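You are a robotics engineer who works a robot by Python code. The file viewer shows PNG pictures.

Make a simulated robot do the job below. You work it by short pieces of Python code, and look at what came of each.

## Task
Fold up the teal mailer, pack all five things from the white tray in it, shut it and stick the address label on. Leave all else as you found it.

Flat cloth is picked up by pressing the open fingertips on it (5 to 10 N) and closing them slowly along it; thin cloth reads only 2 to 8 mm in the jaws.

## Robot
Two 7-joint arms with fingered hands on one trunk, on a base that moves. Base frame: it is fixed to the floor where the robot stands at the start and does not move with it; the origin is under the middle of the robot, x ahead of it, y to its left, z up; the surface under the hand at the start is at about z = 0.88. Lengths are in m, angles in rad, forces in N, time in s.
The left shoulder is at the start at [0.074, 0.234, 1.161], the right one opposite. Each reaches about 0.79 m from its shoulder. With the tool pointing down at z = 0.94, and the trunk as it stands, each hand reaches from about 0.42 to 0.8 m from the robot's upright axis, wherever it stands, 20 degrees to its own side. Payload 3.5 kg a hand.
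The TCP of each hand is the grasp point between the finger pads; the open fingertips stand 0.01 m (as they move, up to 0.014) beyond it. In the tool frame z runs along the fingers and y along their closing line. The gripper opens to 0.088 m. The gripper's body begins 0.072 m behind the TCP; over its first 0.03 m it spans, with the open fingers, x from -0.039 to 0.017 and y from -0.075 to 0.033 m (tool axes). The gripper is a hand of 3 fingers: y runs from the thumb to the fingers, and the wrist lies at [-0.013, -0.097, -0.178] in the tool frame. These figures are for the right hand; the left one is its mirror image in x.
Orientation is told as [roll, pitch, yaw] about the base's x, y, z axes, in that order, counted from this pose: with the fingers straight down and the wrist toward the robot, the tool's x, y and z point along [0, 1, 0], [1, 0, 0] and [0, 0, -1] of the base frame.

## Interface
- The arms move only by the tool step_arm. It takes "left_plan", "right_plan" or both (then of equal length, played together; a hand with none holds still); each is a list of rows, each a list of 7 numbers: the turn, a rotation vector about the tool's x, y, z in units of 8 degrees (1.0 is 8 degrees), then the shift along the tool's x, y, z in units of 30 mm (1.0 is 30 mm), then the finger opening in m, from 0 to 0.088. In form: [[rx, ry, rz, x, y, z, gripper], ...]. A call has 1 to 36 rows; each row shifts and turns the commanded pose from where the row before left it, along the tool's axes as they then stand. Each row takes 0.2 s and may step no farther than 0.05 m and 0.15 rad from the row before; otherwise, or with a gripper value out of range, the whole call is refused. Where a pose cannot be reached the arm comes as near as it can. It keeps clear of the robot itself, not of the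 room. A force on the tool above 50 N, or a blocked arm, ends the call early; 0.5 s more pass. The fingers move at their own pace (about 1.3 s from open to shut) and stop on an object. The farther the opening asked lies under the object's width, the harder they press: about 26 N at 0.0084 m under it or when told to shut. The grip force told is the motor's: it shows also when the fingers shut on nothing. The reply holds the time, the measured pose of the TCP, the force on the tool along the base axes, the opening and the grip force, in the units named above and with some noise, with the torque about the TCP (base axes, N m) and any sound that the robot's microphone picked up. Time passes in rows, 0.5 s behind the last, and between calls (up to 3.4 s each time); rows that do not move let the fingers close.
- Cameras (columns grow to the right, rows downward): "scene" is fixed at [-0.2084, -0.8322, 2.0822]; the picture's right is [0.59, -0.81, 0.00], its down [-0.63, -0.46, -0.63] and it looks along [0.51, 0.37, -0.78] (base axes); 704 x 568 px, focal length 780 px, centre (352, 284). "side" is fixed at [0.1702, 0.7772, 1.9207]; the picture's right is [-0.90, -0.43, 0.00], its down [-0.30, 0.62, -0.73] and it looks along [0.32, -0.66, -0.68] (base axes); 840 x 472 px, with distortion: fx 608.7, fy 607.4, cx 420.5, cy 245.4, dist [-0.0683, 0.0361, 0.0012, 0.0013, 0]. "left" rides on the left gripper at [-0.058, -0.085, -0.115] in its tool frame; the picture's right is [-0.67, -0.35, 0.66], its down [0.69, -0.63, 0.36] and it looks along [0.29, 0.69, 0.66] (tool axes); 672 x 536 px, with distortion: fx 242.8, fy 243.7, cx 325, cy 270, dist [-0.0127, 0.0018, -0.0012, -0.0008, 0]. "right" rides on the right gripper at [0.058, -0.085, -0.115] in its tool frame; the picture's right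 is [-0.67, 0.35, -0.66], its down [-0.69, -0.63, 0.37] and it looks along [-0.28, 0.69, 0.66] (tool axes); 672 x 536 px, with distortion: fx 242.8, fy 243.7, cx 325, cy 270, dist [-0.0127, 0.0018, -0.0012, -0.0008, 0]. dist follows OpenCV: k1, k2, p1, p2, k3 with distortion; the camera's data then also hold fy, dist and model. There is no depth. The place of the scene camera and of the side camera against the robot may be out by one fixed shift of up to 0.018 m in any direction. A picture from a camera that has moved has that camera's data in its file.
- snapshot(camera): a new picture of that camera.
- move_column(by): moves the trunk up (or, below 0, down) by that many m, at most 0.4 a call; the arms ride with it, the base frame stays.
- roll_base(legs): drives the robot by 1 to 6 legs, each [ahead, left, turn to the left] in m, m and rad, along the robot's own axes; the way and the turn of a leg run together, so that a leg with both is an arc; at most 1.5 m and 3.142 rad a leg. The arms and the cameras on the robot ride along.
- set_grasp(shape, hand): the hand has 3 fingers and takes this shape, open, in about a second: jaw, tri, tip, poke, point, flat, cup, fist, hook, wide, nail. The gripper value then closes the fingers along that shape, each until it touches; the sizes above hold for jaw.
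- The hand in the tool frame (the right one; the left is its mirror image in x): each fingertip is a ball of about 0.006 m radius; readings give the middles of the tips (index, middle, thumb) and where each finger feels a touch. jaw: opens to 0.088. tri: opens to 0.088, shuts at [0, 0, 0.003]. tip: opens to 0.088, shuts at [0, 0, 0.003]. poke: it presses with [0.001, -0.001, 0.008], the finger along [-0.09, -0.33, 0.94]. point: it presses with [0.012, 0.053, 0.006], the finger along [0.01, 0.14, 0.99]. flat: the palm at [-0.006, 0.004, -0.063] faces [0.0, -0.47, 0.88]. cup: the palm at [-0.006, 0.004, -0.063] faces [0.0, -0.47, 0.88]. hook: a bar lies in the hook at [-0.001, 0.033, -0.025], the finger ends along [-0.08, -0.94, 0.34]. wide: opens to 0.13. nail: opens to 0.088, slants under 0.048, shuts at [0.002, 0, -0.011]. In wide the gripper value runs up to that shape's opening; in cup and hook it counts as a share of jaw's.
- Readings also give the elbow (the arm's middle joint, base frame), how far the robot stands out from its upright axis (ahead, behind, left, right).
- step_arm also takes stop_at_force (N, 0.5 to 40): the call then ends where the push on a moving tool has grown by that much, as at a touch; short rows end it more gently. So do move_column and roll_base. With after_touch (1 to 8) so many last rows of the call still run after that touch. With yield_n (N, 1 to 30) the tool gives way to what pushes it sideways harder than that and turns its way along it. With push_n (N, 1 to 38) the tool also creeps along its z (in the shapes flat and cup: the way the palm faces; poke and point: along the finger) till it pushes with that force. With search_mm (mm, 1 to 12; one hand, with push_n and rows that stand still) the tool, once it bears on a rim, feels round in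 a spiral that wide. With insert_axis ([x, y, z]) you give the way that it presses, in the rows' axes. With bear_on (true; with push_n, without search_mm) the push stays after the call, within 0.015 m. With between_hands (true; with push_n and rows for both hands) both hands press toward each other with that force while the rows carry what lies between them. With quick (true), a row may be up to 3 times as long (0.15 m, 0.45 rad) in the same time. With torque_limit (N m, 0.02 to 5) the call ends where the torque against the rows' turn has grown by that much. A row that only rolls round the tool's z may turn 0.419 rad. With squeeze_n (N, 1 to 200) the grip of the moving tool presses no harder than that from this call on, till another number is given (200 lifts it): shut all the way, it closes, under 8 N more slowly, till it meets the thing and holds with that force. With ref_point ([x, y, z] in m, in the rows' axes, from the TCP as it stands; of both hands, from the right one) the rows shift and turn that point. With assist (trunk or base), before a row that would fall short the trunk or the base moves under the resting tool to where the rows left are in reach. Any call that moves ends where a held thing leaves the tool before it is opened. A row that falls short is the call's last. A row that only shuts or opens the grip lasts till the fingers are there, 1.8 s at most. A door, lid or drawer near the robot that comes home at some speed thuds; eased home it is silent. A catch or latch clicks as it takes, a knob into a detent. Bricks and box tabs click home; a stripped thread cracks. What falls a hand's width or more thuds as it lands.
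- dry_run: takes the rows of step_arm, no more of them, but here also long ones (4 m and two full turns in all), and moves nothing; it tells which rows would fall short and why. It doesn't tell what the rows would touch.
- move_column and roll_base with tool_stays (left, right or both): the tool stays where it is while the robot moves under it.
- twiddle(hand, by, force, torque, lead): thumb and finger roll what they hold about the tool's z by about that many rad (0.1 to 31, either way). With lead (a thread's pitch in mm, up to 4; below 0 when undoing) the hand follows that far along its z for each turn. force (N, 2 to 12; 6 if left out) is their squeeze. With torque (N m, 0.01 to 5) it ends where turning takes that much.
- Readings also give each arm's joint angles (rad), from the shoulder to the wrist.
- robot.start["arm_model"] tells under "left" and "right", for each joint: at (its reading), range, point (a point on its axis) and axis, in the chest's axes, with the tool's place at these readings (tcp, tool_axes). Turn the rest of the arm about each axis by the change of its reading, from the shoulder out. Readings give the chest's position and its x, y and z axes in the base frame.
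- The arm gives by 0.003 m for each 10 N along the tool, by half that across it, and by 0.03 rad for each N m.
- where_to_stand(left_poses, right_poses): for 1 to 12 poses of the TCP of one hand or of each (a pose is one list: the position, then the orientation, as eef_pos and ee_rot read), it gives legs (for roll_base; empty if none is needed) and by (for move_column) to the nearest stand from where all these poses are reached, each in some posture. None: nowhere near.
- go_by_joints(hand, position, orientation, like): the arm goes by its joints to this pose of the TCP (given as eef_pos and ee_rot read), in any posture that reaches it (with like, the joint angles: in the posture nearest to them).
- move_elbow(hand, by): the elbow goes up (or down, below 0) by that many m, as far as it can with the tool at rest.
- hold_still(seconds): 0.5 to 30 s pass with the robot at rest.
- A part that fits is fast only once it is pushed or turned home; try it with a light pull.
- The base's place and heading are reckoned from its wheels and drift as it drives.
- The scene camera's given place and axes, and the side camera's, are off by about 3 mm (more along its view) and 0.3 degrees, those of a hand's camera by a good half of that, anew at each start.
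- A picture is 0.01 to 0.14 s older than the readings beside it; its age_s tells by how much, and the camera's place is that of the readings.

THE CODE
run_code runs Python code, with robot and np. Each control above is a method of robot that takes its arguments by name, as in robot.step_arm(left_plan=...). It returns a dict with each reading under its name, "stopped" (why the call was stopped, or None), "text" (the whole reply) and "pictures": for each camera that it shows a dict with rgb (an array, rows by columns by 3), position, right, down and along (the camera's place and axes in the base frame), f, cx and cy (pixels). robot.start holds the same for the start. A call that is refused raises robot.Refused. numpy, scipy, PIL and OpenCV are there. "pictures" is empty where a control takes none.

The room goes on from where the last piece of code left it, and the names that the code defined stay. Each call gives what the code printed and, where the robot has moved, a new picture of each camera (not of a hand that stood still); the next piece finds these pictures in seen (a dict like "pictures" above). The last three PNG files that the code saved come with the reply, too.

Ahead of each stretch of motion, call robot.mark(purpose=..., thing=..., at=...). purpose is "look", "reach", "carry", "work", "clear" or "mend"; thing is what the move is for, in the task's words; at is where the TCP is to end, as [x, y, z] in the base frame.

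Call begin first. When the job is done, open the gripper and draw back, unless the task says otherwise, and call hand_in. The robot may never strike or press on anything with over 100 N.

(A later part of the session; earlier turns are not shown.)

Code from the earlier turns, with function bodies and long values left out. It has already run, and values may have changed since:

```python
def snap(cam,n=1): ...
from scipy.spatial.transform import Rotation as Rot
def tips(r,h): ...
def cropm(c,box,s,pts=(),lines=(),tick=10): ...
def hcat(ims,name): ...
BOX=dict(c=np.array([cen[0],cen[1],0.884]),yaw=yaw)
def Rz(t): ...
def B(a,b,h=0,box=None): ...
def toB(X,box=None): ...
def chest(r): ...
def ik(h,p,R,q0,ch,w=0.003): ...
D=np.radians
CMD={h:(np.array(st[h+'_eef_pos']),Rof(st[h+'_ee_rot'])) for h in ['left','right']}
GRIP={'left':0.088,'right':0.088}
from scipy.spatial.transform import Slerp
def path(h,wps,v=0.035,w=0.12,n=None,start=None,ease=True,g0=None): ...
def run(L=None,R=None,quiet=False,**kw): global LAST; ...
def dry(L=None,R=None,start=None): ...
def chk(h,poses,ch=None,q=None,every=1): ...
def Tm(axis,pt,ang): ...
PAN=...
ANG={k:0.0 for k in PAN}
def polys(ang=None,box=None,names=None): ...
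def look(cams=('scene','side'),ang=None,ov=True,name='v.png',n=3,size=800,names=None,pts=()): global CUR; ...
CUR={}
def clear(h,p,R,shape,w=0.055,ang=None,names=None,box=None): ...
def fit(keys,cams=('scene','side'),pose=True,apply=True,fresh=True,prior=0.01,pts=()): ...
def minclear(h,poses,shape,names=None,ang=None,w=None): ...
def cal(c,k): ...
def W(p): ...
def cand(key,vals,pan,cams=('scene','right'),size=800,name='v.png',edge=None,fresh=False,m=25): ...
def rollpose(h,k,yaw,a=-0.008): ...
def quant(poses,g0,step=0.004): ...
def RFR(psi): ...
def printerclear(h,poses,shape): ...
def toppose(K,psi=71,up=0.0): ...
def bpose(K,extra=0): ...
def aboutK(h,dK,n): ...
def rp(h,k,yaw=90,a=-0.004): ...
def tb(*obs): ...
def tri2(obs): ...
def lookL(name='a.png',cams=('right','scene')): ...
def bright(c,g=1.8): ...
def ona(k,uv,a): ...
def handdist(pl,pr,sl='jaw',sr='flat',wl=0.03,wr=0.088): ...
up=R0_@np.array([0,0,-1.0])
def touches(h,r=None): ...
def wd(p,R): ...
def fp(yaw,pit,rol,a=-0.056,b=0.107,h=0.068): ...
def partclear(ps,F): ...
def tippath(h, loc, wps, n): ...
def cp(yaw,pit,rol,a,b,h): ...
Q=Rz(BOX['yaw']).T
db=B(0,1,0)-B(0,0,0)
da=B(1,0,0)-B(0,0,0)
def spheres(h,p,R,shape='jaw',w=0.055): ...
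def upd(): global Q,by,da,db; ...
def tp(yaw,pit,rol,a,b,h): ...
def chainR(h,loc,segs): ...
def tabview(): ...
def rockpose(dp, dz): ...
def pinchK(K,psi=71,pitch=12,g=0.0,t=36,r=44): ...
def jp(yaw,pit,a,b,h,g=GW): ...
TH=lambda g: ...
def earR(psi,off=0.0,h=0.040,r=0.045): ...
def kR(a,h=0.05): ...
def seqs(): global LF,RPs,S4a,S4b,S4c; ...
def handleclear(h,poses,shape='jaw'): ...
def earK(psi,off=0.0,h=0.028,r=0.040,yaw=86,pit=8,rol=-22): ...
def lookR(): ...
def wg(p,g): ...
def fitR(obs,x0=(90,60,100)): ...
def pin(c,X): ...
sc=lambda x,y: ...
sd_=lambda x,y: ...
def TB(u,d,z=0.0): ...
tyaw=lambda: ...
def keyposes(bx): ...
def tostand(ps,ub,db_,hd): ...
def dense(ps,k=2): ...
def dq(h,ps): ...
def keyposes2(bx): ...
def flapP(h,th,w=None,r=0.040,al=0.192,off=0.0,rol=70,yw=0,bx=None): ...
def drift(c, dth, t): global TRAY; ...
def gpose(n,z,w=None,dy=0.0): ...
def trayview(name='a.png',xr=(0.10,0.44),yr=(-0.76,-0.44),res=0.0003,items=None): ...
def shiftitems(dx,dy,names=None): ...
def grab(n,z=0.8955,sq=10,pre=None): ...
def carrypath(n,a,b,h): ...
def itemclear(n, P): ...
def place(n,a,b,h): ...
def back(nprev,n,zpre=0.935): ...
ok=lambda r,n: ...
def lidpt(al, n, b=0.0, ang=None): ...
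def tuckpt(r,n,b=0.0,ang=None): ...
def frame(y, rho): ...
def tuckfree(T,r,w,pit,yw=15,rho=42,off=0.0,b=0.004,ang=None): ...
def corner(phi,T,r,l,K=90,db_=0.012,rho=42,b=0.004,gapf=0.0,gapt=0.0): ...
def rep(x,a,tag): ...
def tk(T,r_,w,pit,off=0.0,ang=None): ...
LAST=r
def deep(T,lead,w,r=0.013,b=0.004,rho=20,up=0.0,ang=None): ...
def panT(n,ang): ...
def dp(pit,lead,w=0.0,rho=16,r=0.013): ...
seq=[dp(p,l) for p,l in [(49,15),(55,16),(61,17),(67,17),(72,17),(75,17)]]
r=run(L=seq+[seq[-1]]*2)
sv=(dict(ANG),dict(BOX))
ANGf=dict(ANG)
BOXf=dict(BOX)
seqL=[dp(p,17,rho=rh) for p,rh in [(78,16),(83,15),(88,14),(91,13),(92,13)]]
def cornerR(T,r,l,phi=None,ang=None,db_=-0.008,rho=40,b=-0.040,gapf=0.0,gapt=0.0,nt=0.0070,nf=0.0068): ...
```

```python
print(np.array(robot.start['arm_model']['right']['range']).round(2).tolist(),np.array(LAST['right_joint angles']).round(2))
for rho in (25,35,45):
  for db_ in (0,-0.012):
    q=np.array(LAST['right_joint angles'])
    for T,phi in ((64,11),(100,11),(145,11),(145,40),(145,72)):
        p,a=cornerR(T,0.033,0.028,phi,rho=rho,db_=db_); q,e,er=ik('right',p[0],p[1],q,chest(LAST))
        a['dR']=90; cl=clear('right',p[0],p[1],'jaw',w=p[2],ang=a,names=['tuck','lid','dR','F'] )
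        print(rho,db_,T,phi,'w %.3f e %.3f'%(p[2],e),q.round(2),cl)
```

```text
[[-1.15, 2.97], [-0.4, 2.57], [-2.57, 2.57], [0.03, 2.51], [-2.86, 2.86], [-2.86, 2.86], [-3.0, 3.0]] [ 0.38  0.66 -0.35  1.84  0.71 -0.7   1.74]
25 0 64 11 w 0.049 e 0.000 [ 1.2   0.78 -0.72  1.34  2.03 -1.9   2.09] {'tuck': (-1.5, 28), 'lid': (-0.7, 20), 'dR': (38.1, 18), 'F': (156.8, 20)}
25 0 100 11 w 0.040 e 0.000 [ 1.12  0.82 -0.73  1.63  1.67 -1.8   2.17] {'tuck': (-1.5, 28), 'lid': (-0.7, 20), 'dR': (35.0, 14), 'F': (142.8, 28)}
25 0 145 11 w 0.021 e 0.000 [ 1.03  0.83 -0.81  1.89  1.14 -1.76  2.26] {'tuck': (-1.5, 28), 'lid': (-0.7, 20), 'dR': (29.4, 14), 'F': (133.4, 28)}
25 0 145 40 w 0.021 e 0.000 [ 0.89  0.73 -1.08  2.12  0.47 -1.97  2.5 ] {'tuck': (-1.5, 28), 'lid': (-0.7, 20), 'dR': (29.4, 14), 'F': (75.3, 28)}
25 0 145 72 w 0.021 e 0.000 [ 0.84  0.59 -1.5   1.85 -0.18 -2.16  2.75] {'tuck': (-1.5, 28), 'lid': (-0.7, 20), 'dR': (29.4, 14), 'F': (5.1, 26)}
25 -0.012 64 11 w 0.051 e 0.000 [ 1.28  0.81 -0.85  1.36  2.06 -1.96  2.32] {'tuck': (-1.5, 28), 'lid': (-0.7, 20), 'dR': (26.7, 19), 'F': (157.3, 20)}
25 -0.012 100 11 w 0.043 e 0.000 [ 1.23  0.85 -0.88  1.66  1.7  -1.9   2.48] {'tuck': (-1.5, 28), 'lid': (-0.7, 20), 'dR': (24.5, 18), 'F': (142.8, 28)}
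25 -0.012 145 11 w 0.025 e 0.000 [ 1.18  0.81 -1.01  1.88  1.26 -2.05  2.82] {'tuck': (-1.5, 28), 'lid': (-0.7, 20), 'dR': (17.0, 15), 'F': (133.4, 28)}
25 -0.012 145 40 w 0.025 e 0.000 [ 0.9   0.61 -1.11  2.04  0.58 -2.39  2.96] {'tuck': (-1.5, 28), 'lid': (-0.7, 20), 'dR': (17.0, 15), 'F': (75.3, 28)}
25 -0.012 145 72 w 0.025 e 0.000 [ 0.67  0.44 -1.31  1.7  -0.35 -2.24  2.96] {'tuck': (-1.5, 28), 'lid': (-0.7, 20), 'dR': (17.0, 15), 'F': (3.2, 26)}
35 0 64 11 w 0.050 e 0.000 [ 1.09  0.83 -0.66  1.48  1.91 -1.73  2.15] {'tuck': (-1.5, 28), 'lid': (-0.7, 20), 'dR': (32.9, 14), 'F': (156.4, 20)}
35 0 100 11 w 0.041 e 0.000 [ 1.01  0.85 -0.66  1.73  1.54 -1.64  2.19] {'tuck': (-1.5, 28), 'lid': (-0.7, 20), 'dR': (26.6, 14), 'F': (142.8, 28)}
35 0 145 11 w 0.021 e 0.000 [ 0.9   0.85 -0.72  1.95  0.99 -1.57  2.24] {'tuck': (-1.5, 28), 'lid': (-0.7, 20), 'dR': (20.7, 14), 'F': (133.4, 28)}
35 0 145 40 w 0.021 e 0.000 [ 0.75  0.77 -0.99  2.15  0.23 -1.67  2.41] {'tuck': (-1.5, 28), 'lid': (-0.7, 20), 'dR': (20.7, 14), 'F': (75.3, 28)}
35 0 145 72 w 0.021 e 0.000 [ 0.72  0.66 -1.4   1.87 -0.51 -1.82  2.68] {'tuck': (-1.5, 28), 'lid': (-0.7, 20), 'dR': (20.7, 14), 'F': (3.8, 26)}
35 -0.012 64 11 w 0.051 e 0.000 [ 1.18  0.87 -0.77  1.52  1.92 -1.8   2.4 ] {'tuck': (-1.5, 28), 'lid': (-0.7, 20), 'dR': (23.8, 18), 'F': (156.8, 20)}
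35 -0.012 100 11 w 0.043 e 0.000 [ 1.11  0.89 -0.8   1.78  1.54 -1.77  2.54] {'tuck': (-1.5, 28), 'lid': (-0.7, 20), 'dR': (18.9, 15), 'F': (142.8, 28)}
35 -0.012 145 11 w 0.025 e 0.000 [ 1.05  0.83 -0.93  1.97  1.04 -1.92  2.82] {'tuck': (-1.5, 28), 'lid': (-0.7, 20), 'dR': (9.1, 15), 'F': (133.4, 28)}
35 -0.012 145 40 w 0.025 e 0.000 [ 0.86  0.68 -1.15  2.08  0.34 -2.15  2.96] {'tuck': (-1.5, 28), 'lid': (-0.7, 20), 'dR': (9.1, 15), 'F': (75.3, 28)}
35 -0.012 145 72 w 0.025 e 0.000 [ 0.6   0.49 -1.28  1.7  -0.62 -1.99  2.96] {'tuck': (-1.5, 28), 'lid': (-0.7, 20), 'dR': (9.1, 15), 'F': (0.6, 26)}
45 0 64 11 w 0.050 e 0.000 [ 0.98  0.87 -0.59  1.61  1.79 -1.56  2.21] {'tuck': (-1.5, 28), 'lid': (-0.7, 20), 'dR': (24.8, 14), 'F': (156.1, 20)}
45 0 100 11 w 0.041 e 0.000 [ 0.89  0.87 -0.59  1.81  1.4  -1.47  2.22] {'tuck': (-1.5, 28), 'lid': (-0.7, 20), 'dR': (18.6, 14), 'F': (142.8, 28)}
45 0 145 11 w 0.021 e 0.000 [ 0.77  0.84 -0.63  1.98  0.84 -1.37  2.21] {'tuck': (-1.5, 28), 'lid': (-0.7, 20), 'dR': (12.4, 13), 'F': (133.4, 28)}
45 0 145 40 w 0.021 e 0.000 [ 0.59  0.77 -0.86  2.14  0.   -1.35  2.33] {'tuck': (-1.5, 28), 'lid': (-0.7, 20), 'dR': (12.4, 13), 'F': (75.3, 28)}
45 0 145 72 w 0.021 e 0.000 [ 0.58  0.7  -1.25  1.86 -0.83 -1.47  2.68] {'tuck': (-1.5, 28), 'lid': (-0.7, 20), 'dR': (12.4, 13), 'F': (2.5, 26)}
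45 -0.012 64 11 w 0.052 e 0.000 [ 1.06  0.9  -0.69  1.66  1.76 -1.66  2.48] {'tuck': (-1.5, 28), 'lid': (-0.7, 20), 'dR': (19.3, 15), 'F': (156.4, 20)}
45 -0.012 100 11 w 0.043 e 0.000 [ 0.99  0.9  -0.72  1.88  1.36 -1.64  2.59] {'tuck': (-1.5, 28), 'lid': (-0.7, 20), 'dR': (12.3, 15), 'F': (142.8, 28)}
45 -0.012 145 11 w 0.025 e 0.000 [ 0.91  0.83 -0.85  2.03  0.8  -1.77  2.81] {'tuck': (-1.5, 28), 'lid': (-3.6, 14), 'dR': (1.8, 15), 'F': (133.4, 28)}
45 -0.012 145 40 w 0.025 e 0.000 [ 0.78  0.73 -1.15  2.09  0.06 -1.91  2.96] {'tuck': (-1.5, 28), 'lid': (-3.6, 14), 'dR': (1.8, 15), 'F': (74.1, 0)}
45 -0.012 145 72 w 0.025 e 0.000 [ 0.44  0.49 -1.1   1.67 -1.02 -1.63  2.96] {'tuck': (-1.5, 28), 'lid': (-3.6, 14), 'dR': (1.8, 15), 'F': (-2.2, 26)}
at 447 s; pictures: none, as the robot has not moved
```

```python
A65=dict(ANG); A65['tuck']=65
pR,RR=CMD['right']
th_tip=toB(tips(LAST,'right'))[2]; M=np.linalg.inv(panT('lid',ANG)); print('thumb in lid frame',(M@np.r_[th_tip,1])[:3]*1000)
def relR():
    out=[]
    for th,off in [(165,0.0),(150,0.001),(135,0.001),(120,0.002),(105,0.003),(92,0.005),(86,0.010)]:
        out.append(flapP('right',th,r=0.036,al=0.197+max(0,135-th)*0.0003,off=off,rol=68-max(0,150-th)*0.12,yw=-2))
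    return out
rel=relR()
for p in rel: print((toB(p[0])*1000).round(1),round(p[2],3),clear('right',p[0],p[1],'jaw',w=p[2],ang=A65,names=['lid','tuck','oR']))
G,a=cornerR(65,0.030,0.029,rho=35,db_=0,gapf=0.007,gapt=0.008)
print('G',(toB(G[0])*1000).round(1),G[2])
A9=dict(A65); A9['dR']=90
W2=(G[0]-0.088*db+np.array([0,0,0.002]),Slerp([0,1],Rot.from_matrix([rel[-1][1],G[1]]))(0.55).as_matrix(),0.064)
W3=(G[0]-0.045*db+np.array([0,0,0.010]),Slerp([0,1],Rot.from_matrix([rel[-1][1],G[1]]))(0.9).as_matrix(),0.068)
up=path('right',[W2,W3,G],start=rel[-1],g0=rel[-1][2],v=0.025,w=0.11)
for p in up: print((toB(p[0])*1000).round(1),round(p[2],3),clear('right',p[0],p[1],'jaw',w=p[2],ang=A9,names=['lid','tuck','dR']),handdist(seqL[-1],p,'jaw','jaw',0.003,p[2]))
print([handdist(seqL[-1],p,'jaw','jaw',0.003,p[2]) for p in rel])
q=chk('right',rel+up,every=3)
```

```text
thumb in lid frame [201.139  -63.9999   8.4254]
[ 53.8 -65.2 121.1] 0.013 {'lid': (-1.5, 20), 'tuck': (50.0, 22), 'oR': (52.2, 18)}
[ 49.5 -71.  119.5] 0.022 {'lid': (-1.6, 20), 'tuck': (55.4, 22), 'oR': (49.0, 18)}
[ 46.6 -78.4 118.4] 0.028 {'lid': (-1.7, 20), 'tuck': (57.6, 5), 'oR': (45.9, 19)}
[ 43.6 -88.  122.1] 0.032 {'lid': (-1.7, 20), 'tuck': (57.6, 6), 'oR': (46.2, 20)}
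[ 44.6 -98.5 126.3] 0.039 {'lid': (3.5, 20), 'tuck': (59.5, 6), 'oR': (47.6, 20)}
[  50.7 -108.7  130.4] 0.05 {'lid': (18.3, 12), 'tuck': (62.7, 24), 'oR': (51.6, 20)}
[  52.1 -117.4  132.5] 0.05 {'lid': (23.1, 12), 'tuck': (66.8, 26), 'oR': (54.6, 20)}
G [ 43.3 -41.1 202.7] 0.055945669075209425
Traceback (most recent call last):
  File "code230", line 16, in <module>
    up=path('right',[W2,W3,G],start=rel[-1],g0=rel[-1][2],v=0.025,w=0.11)
  File "code9", line 52, in path
    rr=np.array(torows(s,out))
                ~~~~~~^^^^^^^
  File "code9", line 31, in torows
    rows=[];p,R=start
            ^^^
ValueError: too many values to unpack (expected 2)
at 447 s; pictures: none, as the robot has not moved
```

```python
up=path('right',[W2,W3,G],start=rel[-1][:2],g0=rel[-1][2],v=0.025,w=0.11)
for p in up: print((toB(p[0])*1000).round(1),round(p[2],3),clear('right',p[0],p[1],'jaw',w=p[2],ang=A9,names=['lid','tuck','dR']),handdist(seqL[-1],p,'jaw','jaw',0.003,p[2]))
print([handdist(seqL[-1],p,'jaw','jaw',0.003,p[2]) for p in rel])
q=chk('right',rel+up,every=3)
print((toB(CMD['right'][0])*1000).round(1))
dry(R=rel+up)
```

```text
[  50.2 -120.   140.9] 0.051 {'lid': (24.3, 12), 'tuck': (61.1, 27), 'dR': (14.5, 28)} (np.float64(117.7), 24, 28)
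[  47.  -124.1  157.8] 0.053 {'lid': (26.9, 12), 'tuck': (49.9, 28), 'dR': (19.1, 28)} (np.float64(116.3), 24, 28)
[  44.6 -127.4  177.3] 0.057 {'lid': (30.0, 12), 'tuck': (36.7, 28), 'dR': (23.4, 28)} (np.float64(116.4), 12, 28)
[  43.5 -128.8  192.6] 0.06 {'lid': (32.1, 12), 'tuck': (30.2, 28), 'dR': (32.0, 28)} (np.float64(114.8), 11, 28)
[  43.3 -129.1  202.6] 0.063 {'lid': (33.2, 12), 'tuck': (29.6, 28), 'dR': (33.2, 12)} (np.float64(114.0), 11, 28)
[  43.3 -125.8  207.5] 0.065 {'lid': (31.0, 12), 'tuck': (27.9, 28), 'dR': (31.0, 12)} (np.float64(110.3), 10, 28)
[  43.3 -110.4  210.9] 0.066 {'lid': (22.4, 20), 'tuck': (18.0, 28), 'dR': (22.4, 20)} (np.float64(94.7), 10, 28)
[ 43.3 -90.2 212.7] 0.068 {'lid': (14.8, 20), 'tuck': (15.7, 28), 'dR': (14.9, 20)} (np.float64(74.4), 10, 28)
[ 43.3 -69.4 210.6] 0.063 {'lid': (11.2, 20), 'tuck': (14.4, 28), 'dR': (21.5, 20)} (np.float64(53.2), 10, 28)
[ 43.3 -50.6 205.6] 0.058 {'lid': (7.9, 20), 'tuck': (9.4, 28), 'dR': (33.0, 19)} (np.float64(33.8), 11, 28)
[ 43.3 -41.1 202.7] 0.056 {'lid': (6.3, 20), 'tuck': (6.5, 28), 'dR': (39.0, 18)} (np.float64(23.9), 11, 28)
[(np.float64(88.1), 27, 28), (np.float64(91.3), 24, 28), (np.float64(95.1), 24, 28), (np.float64(98.9), 24, 28), (np.float64(104.8), 24, 28), (np.float64(111.6), 2, 28), (np.float64(117.5), 2, 28)]
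0 err 0.000 0.00 [ 0.36  0.63 -0.33  1.83  0.67 -0.69  1.74] elbow [-0.01  -0.461  1.004]
3 err 0.000 0.00 [ 0.31  0.7  -0.32  1.92  0.7  -0.77  1.77] elbow [-0.027 -0.476  1.01 ]
6 err 0.000 0.00 [ 0.31  0.81 -0.29  1.96  0.81 -0.83  1.78] elbow [-0.035 -0.502  1.034]
9 err 0.000 0.00 [ 0.48  1.01 -0.32  2.    1.22 -1.12  1.93] elbow [-0.01  -0.538  1.094]
12 err 0.000 0.00 [ 0.76  1.09 -0.44  1.84  1.72 -1.44  2.01] elbow [ 0.036 -0.546  1.153]
15 err 0.000 0.00 [ 1.07  0.92 -0.64  1.52  1.98 -1.7   2.11] elbow [ 0.113 -0.505  1.177]
17 err 0.000 0.00 [ 1.13  0.83 -0.68  1.4   1.99 -1.73  2.11] elbow [ 0.137 -0.482  1.177]
[ 56.1 -64.9 127.5]
every row is in reach
right fingertips at the last pose, as now bent (base frame): [[0.456, -0.278, 1.083], [0.442, -0.286, 1.073], [0.441, -0.276, 1.09]]
at 447 s; pictures: scene, side
```

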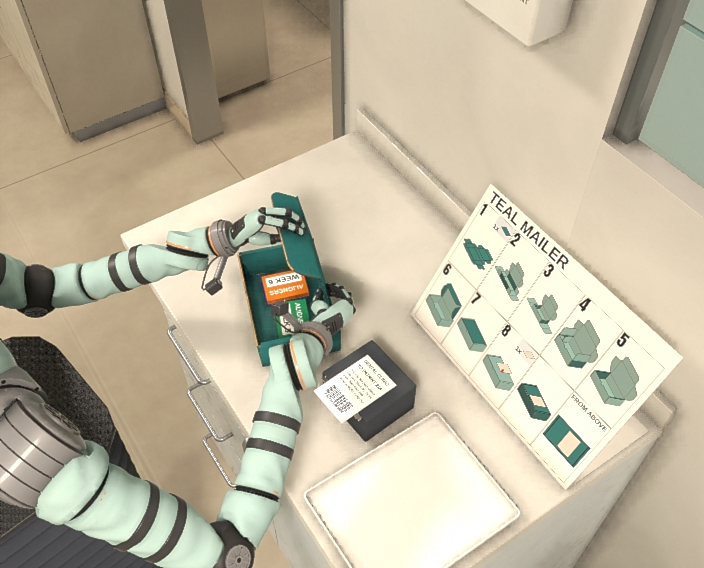

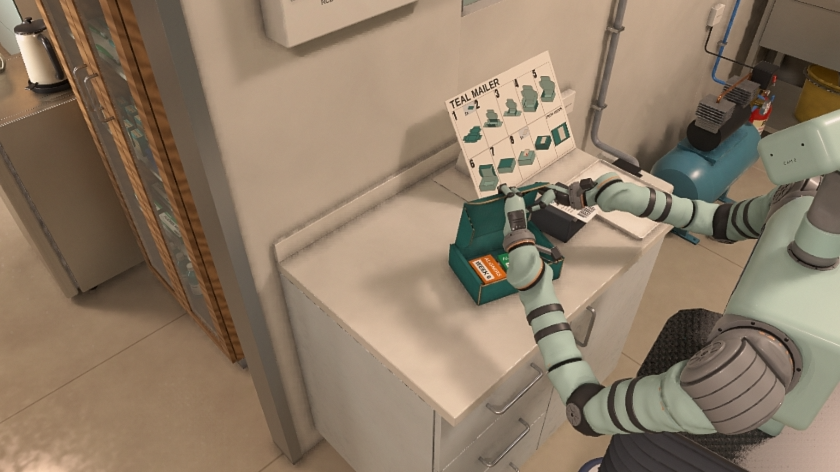

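```python
robot.mark(purpose='work',thing="teal mailer's tuck flap",at=list(seqL[-1][0]))
r=run(L=seqL)
print(touches('left'),Q@np.array(r['left_torque']))
rel=[]
for th,off in [(166,0.0),(152,0.001),(136,0.001),(120,0.002),(105,0.003),(92,0.005),(86,0.010)]:
    p=flapP('right',th,r=0.036,al=0.203+max(0,135-th)*0.0003,off=off,rol=68-max(0,150-th)*0.12,yw=-2)
    rel.append(flapP('right',th,w=min(0.05,p[2]+0.004),r=0.036,al=0.203+max(0,135-th)*0.0003,off=off,rol=68-max(0,150-th)*0.12,yw=-2))
Wm=(G[0]-0.075*db+np.array([0,0,0.008]),Slerp([0,1],Rot.from_matrix([rel[-1][1],G[1]]))(0.75).as_matrix(),0.066)
W2=(G[0]-0.086*db+np.array([0,0,-0.018]),Slerp([0,1],Rot.from_matrix([rel[-1][1],G[1]]))(0.4).as_matrix(),0.060)
up=path('right',[W2,Wm],start=rel[-1][:2],g0=rel[-1][2],v=0.025,w=0.11)
print(minclear('right',up,'jaw',names=['lid','tuck','dR'],ang=A9))
robot.mark(purpose='reach',thing="teal mailer's tuck flap",at=list(Wm[0]))
r=run(R=rel+quant(up,0.05))
print(touches('left'),Q@np.array(r['left_torque']),Q@np.array(r['left_ft_force']))
ANG['tuck']=64; ANG['dR']=90
fit(['base','K','lid','tuck','dR'],cams=('scene','side','right')); upd()
look(('scene','side','right'),name='b.png',size=650)
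```

```text
t 448.6 stopped: None
left pos [ 0.4629 -0.2367  1.0897] box [0.0271 0.0015 0.2057] err [-0.0008  0.0006 -0.0014] rot err 0.012 F [-1.5, 1.8, -0.2] w 0.0 gf 26.0
right pos [ 0.4431 -0.3058  1.0108] box [ 0.0562 -0.0642  0.1268] err [ 0.0005  0.0005 -0.0007] rot err 0.003 F [2.0, -1.3, 3.0] w 0.005 gf 25.7
  | left_touch: [[-0.0045, 0.0036, 0.0016], [0.0104, 0.0021, 0.0016], [-0.0001, -0.0004, 0.0032]]
  | right_touch: [[0.0068, 0.0014, 0.0021], [-0.0145, 0.0051, 0.0049], [0.0, -0.006, 0.0022]]
  | left joints allow a turn about the tool's z of: [2.269, 0.0]
  | stops so far: 2, the hardest at 52 N
[array([ 27.9,  -3.2, 209.3]), array([ 30.4,  11.5, 207.9]), array([ 30.3,   0.8, 205.4])] [-0.0066  0.242  -0.07  ]
(14.0, 'dR', 'sphere', 28, 'row', 0)
t 452.0 stopped: None
left pos [ 0.4629 -0.2369  1.0903] box [0.0273 0.0013 0.2063] err [-0.0008  0.0004 -0.0008] rot err 0.006 F [0.2, -0.1, -0.3] w 0.0 gf 25.7
right pos [ 0.4005 -0.338   1.0939] box [ 0.0442 -0.1163  0.2099] err [ 0.0006 -0.0007 -0.0008] rot err 0.005 F [1.1, -0.4, 0.5] w 0.0648 gf 0.1
  | left_touch: [[-0.005, 0.003, 0.0019], [0.0104, 0.0021, 0.0038], [0.0005, -0.0004, 0.0028]]
  | right joints allow a turn about the tool's z of: [1.222, -2.443]
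  | stops so far: 2, the hardest at 52 N
[array([ 28.2,  -3.9, 209.3]), array([ 32.7,  11. , 208.5]), array([ 30.1,   1.4, 206. ])] [-0.0091  0.1357 -0.06  ] [ 0.2176  0.0514 -0.3   ]
box [ 0.461  -0.2379  0.884 ] -42.49 {'base': (np.float64(4.2), np.float64(0.8)), 'K': (np.float64(96.8), np.float64(1.0)), 'lid': (np.float64(19.5), np.float64(0.9)), 'tuck': (np.float64(40.9), np.float64(2.0)), 'dR': (np.float64(101.3), np.float64(10.3))}
at 452 s; pictures: scene, right, left, side, b.png
```

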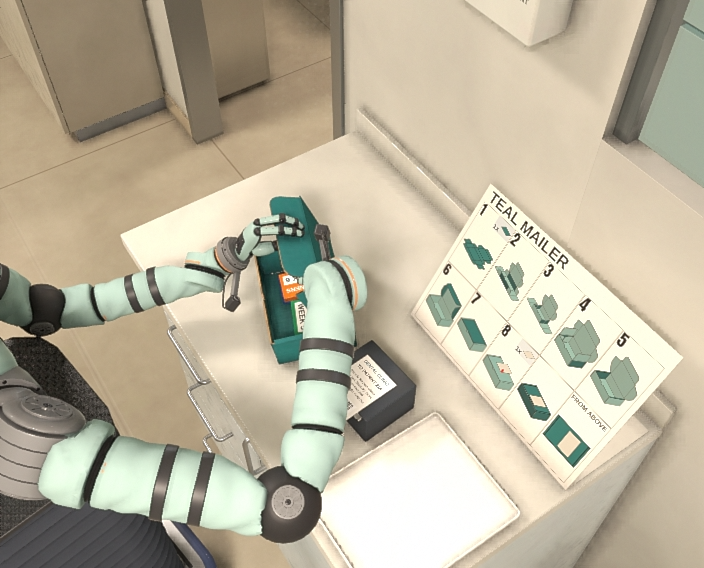

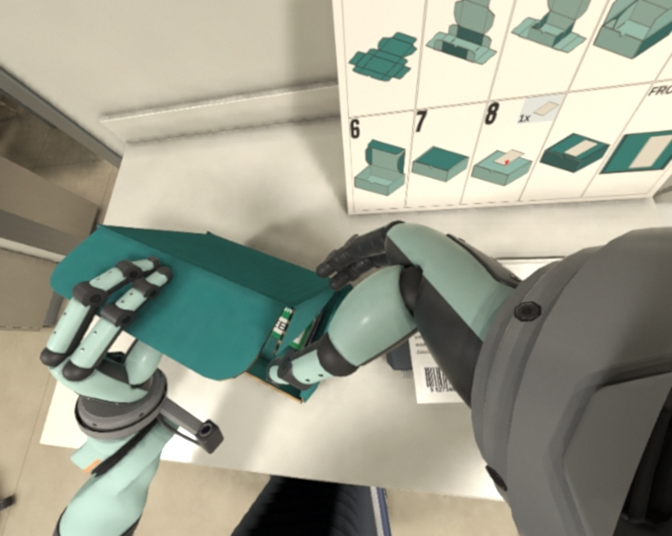

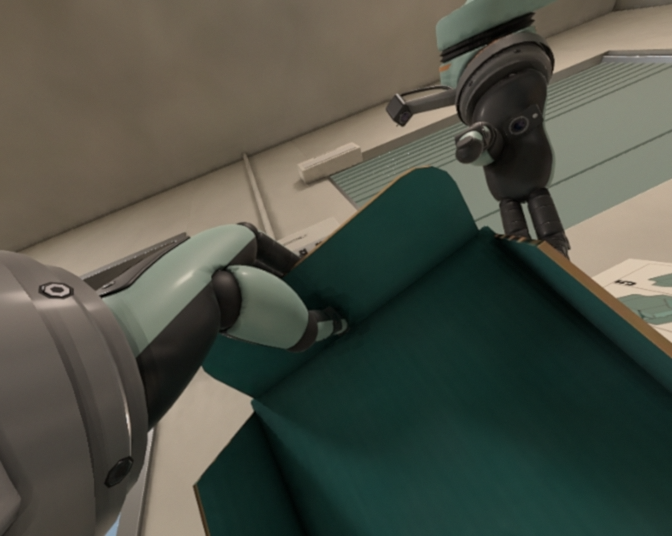

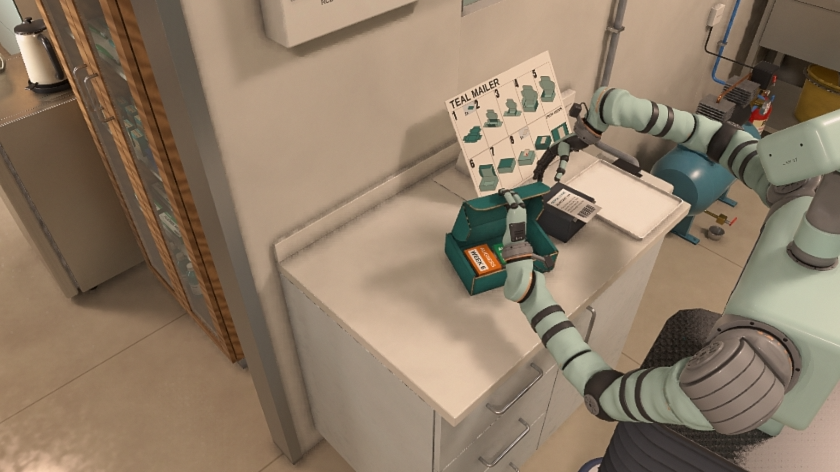

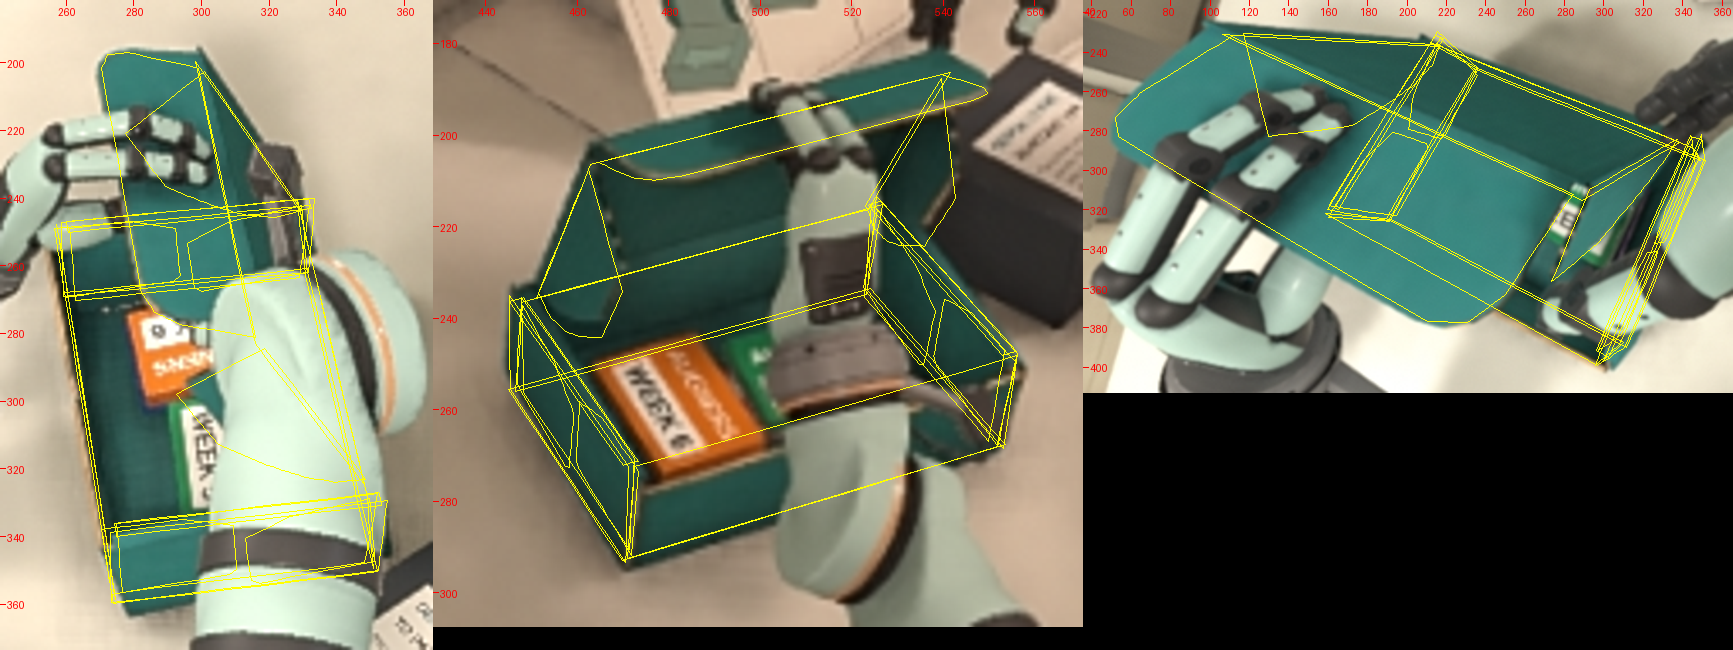

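```python
def panT(n,ang):
    if n=='base':
        t=ang.get('base',0.0); return Tm((0,1,0),(71 if t>=0 else -71,0),t)
    par,ax,pt,_=PAN[n]; return panT(par,ang)@Tm(ax,pt,ang.get(n,0))
CUR['left']=cal(snap('left',2),'left')
ANG.update(base=-2.5,K=94,lid=16,tuck=52,dR=90,F=85)
BOX.update(c=np.array([0.461,-0.238,0.884]),yaw=D(-41))
fit(['base','K','lid','tuck','dR','dL'],cams=('scene','side','right','left'),fresh=False); upd()
print(tuckpt(0,0),tuckpt(0.012,0),touches('left'))
look(('scene','side','right'),name='b.png',size=650)
hcat([cropm(CUR['left'],(0,0,672,536),1.5,lines=polys(),tick=50)],'c.png')
```

```text
box [ 0.4643 -0.2466  0.884 ] -41.31 {'base': (np.float64(-4.1), np.float64(0.2)), 'K': (np.float64(96.3), np.float64(0.6)), 'lid': (np.float64(10.3), np.float64(0.8)), 'tuck': (np.float64(51.9), np.float64(1.1)), 'dR': (np.float64(105.0), np.float64(2.9)), 'dL': (np.float64(93.6), np.float64(1.2))}
[0.0092 0.     0.2055] [-0.0023  0.      0.209 ] [array([ -6.4,   1.1, 209.3]), array([ -2.3,  16.1, 208.5]), array([ -4.6,   6.4, 206. ])]
at 452 s; pictures: b.png, c.png
```

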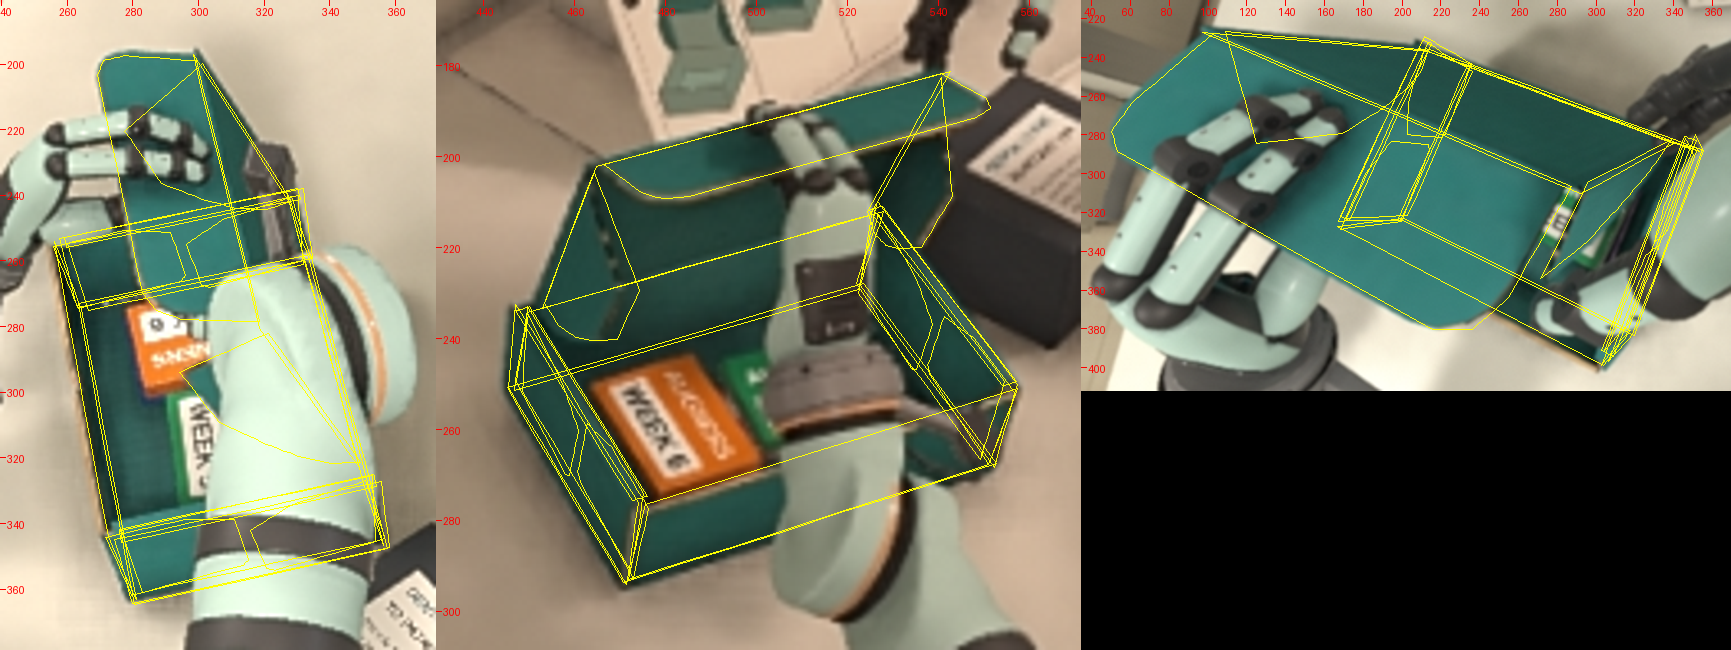

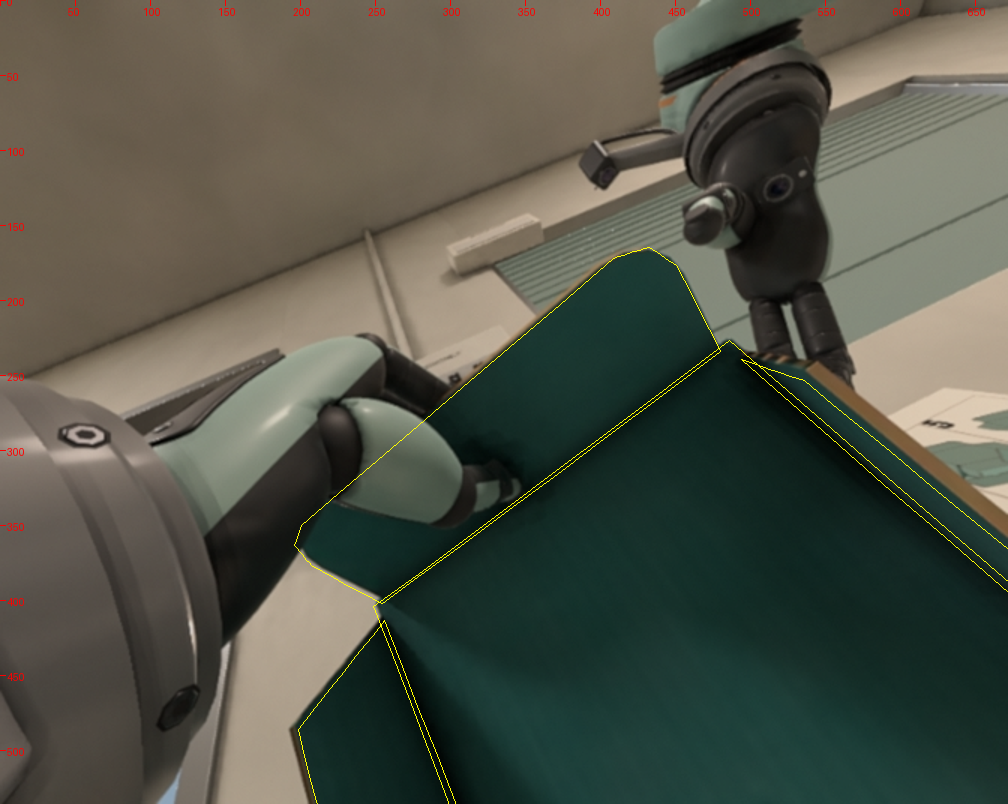

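```python
cand('dR',[90,95,100,105],['dR'],cams=('left','right','side'),size=650,name='a.png')
cand('dL',[86,90,94,98],['dL'],cams=('left','side','scene'),size=650,name='b.png')
```

```text
at 452 s; pictures: a.png, b.png
```

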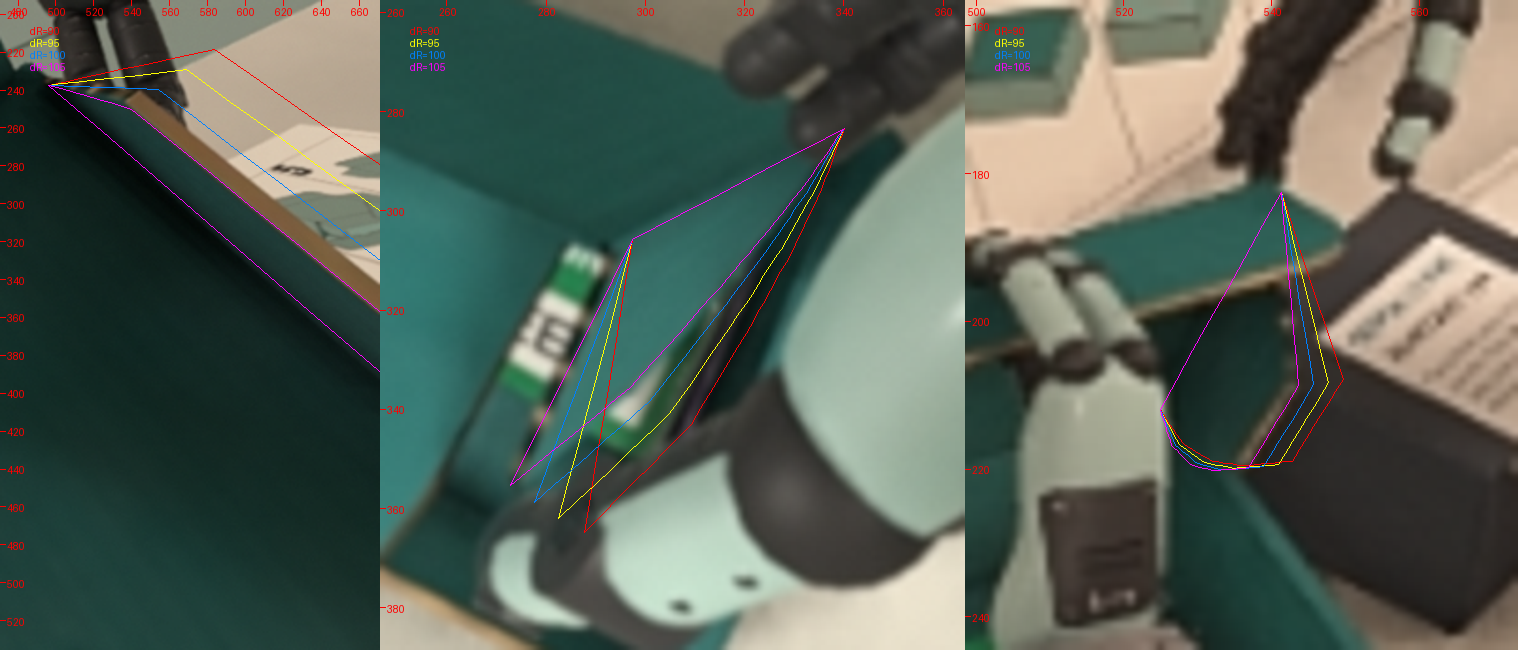

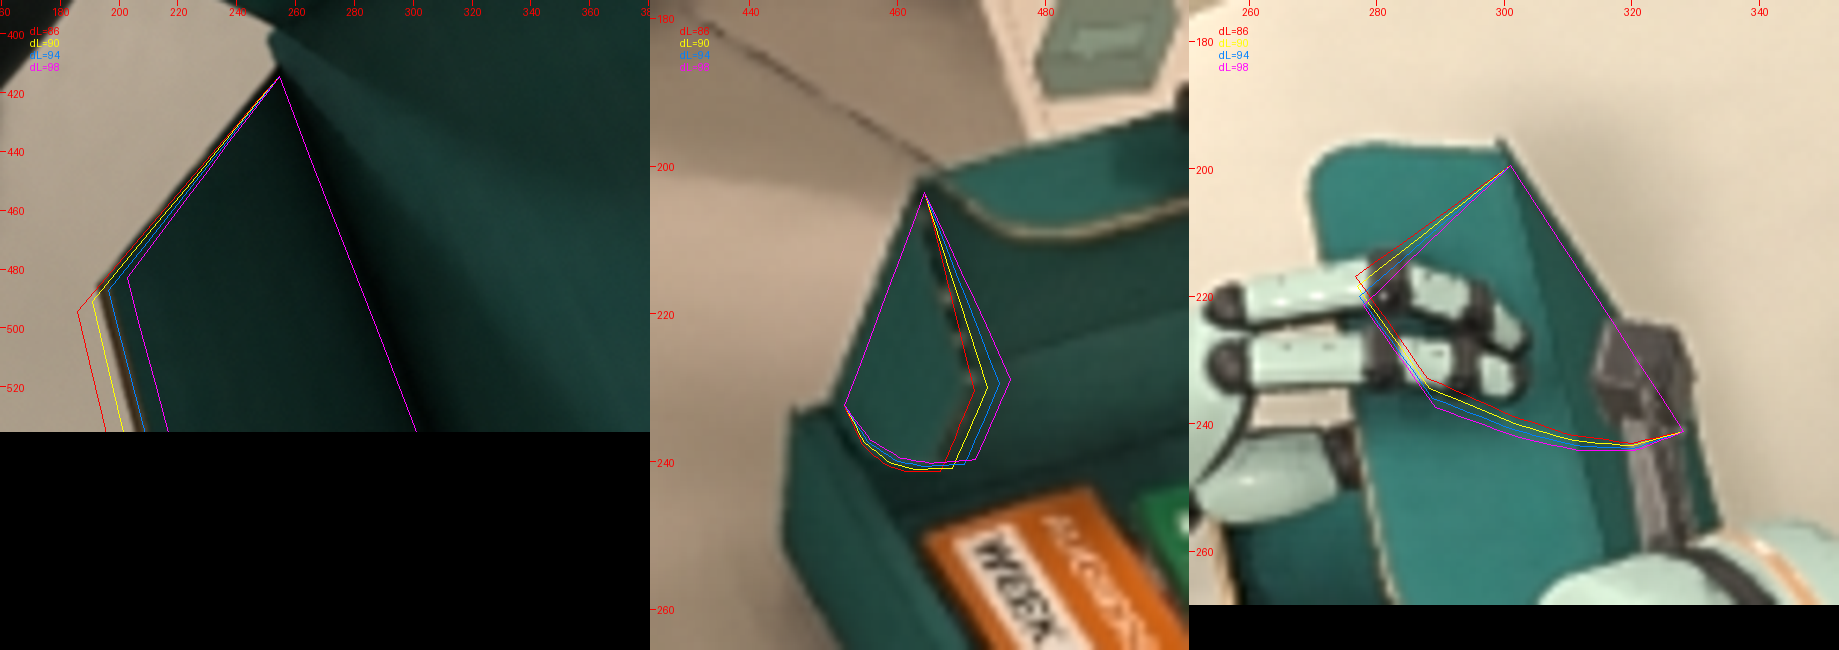

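```python
ANG.update(dR=104,dL=90)
An=dict(ANG); An.update(base=0.0,K=96.3,lid=8.0); An['tuck']=ANG['tuck']+(ANG['K']+ANG['lid']-ANG['base'])-(An['K']+An['lid'])
dL_=B(*tuckpt(0,0,0,An))-B(*tuckpt(0,0,0,ANG))+np.array([0,0,-0.001]); print(Q@dL_,An['tuck'])
Lp=path('left',[(CMD['left'][0]+dL_,CMD['left'][1],0.0)],n=5)
G,a=cornerR(An['tuck'],0.030,0.029,ang=An,rho=35,db_=0,gapf=0.007,gapt=0.007,b=-0.038)
W3=(G[0]-0.062*db+np.array([0,0,0.010])+0.004*da,Slerp([0,1],Rot.from_matrix([CMD['right'][1],G[1]]))(0.7).as_matrix(),0.066)
Rp=path('right',[W3,G],n=9); Rp=quant(Rp,GRIP['right'])
for i,p in enumerate(Rp):
    print((toB(p[0])*1000).round(1),round(p[2],3),clear('right',p[0],p[1],'jaw',w=p[2],ang=An if i>3 else ANG,names=['lid','tuck','dR']),handdist(Lp[min(i,4)],p,'jaw','jaw',0.003,p[2]))
print(clear('left',Lp[-1][0],Lp[-1][1],'jaw',w=0.003,ang=An,names=['F','oL','dL']))
d_=dry(L=Lp,R=Rp)
```

```text
[ 0.0199 -0.     -0.0057] 58.30435911038724
[  15.4 -110.8  210.9] 0.066 {'lid': (21.9, 20), 'tuck': (17.3, 28), 'dR': (21.9, 20)} (np.float64(100.4), 10, 28)
[  22.5 -109.3  211.2] 0.066 {'lid': (26.2, 20), 'tuck': (18.5, 28), 'dR': (26.2, 20)} (np.float64(98.9), 10, 28)
[  30.  -105.   211.4] 0.066 {'lid': (23.4, 28), 'tuck': (19.0, 28), 'dR': (29.9, 20)} (np.float64(94.6), 10, 28)
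[ 36.4 -99.3 211.3] 0.066 {'lid': (21.5, 28), 'tuck': (19.6, 28), 'dR': (29.3, 28)} (np.float64(89.1), 11, 28)
[ 39.7 -90.1 210.3] 0.066 {'lid': (21.3, 20), 'tuck': (17.7, 28), 'dR': (21.3, 20)} (np.float64(80.0), 11, 28)
[ 39.6 -77.  208.3] 0.061 {'lid': (18.8, 20), 'tuck': (15.0, 28), 'dR': (22.4, 20)} (np.float64(66.4), 11, 28)
[ 36.6 -60.5 205.3] 0.061 {'lid': (14.8, 20), 'tuck': (11.7, 28), 'dR': (30.4, 20)} (np.float64(49.4), 11, 28)
[ 32.8 -46.2 202.7] 0.056 {'lid': (9.1, 20), 'tuck': (7.5, 28), 'dR': (37.2, 19)} (np.float64(34.5), 11, 28)
[ 30.6 -39.1 201.4] 0.056 {'lid': (6.5, 20), 'tuck': (5.7, 28), 'dR': (40.8, 18)} (np.float64(27.2), 11, 28)
{'F': (30.6, 2), 'oL': (58.9, 1), 'dL': (65.6, 0)}
every row is in reach
left fingertips at the last pose, as now bent (base frame): [[0.476, -0.255, 1.092], [0.488, -0.246, 1.091], [0.479, -0.251, 1.082]]
right fingertips at the last pose, as now bent (base frame): [[0.486, -0.311, 1.058], [0.475, -0.316, 1.052], [0.439, -0.275, 1.11]]
at 452 s; pictures: scene, side
```

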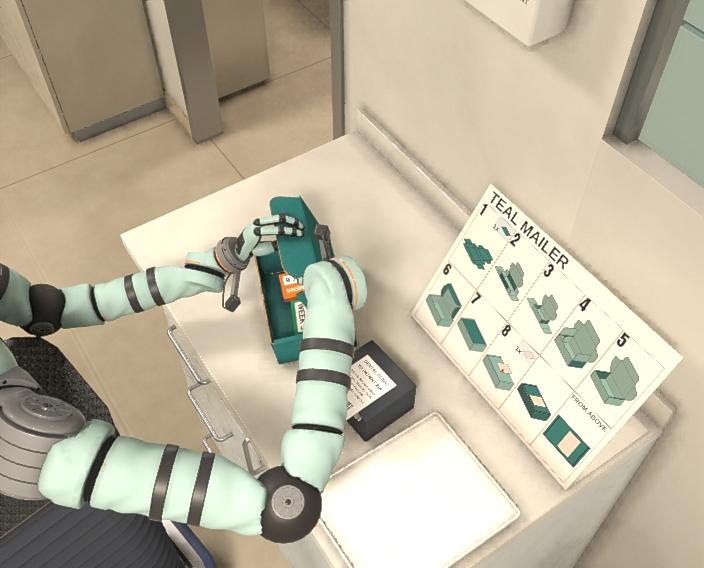

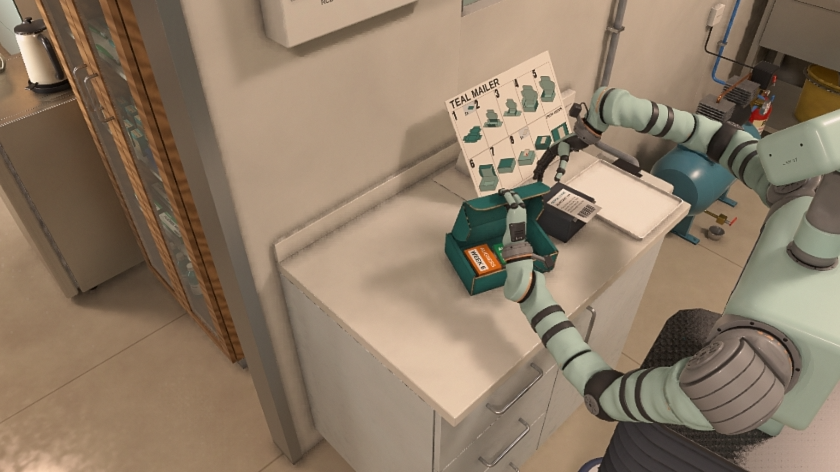

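```python
c0=B(*tuckpt(0,0,0,ANG)); Lp=[]
for bs,ld,dz in [(-2.6,11.8,0),(-0.6,13.8,-0.0005),(0,13.5,-0.0015),(0,11.5,-0.0015),(0,9.5,-0.0015),(0,8.3,-0.0015),(0,8,-0.0015)]:
    a=dict(ANG); a.update(base=bs,lid=ld); Lp.append((CMD['left'][0]+B(*tuckpt(0,0,0,a))-c0+np.array([0,0,dz]),CMD['left'][1],0.0))
Rp=quant(path('right',[W3,G],n=10),GRIP['right'])
robot.mark(purpose='reach',thing="teal mailer's lid and tuck flap",at=list(G[0]))
r=run(L=Lp,R=Rp+[Rp[-1]])
print(touches('left'),Q@np.array(r['left_torque']),Q@np.array(r['left_ft_force']),touches('right'))
ANG.update(An)
fit(['base','K','lid','tuck'],cams=('scene','side','right','left')); upd()
print(tuckpt(0,0),tuckpt(0.012,0),touches('left'),(toB(tips(r,'right'))*1000).round(1))
look(('scene','side','right'),name='b.png',size=650)
```

```text
t 455.4 stopped: None
left pos [ 0.4773 -0.2511  1.0865] box [0.0127 0.0051 0.2025] err [-0.0013 -0.0007  0.0016] rot err 0.006 F [-1.9, 0.2, -0.8] w 0.0 gf 25.8
right pos [ 0.4597 -0.2952  1.0836] box [ 0.0286 -0.0396  0.1996] err [-0.0018  0.001  -0.0018] rot err 0.002 F [2.8, -0.5, 1.1] w 0.0561 gf 0.1
  | left_touch: [[-0.0045, 0.0025, 0.0033], [0.0094, 0.0019, 0.0023], [0.0012, -0.0005, 0.0031]]
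  | right_touch: [-, [-0.0133, 0.034, 0.0101], -]
  | left joints allow a turn about the tool's z of: [2.967, -0.175]
  | right joints allow a turn about the tool's z of: [1.047, -2.269]
  | stops so far: 2, the hardest at 52 N
[array([ 15.3,   0.2, 205.1]), array([ 16.3,  14.1, 204.5]), array([ 16. ,   5.9, 202.1])] [ 0.0148  0.1195 -0.04  ] [-1.5591 -1.1041 -0.8   ] [None, array([ 42.9, -44.8, 164.9]), None]
box [ 0.4741 -0.2531  0.884 ] -41.59 {'base': (np.float64(3.2), np.float64(0.8)), 'K': (np.float64(97.5), np.float64(0.8)), 'lid': (np.float64(16.1), np.float64(0.5)), 'tuck': (np.float64(47.7), np.float64(1.1))}
[0.017  0.     0.1965] [0.0059 0.     0.201 ] [array([  3.6,  -1.3, 205.1]), array([  4.6,  12.6, 204.5]), array([  4.3,   4.4, 202.1])] [[ 43.  -35.3 176.3]
 [ 37.6 -46.8 170.8]
 [-10.  -39.3 221.7]]
at 455 s; pictures: scene, right, left, side, b.png
```

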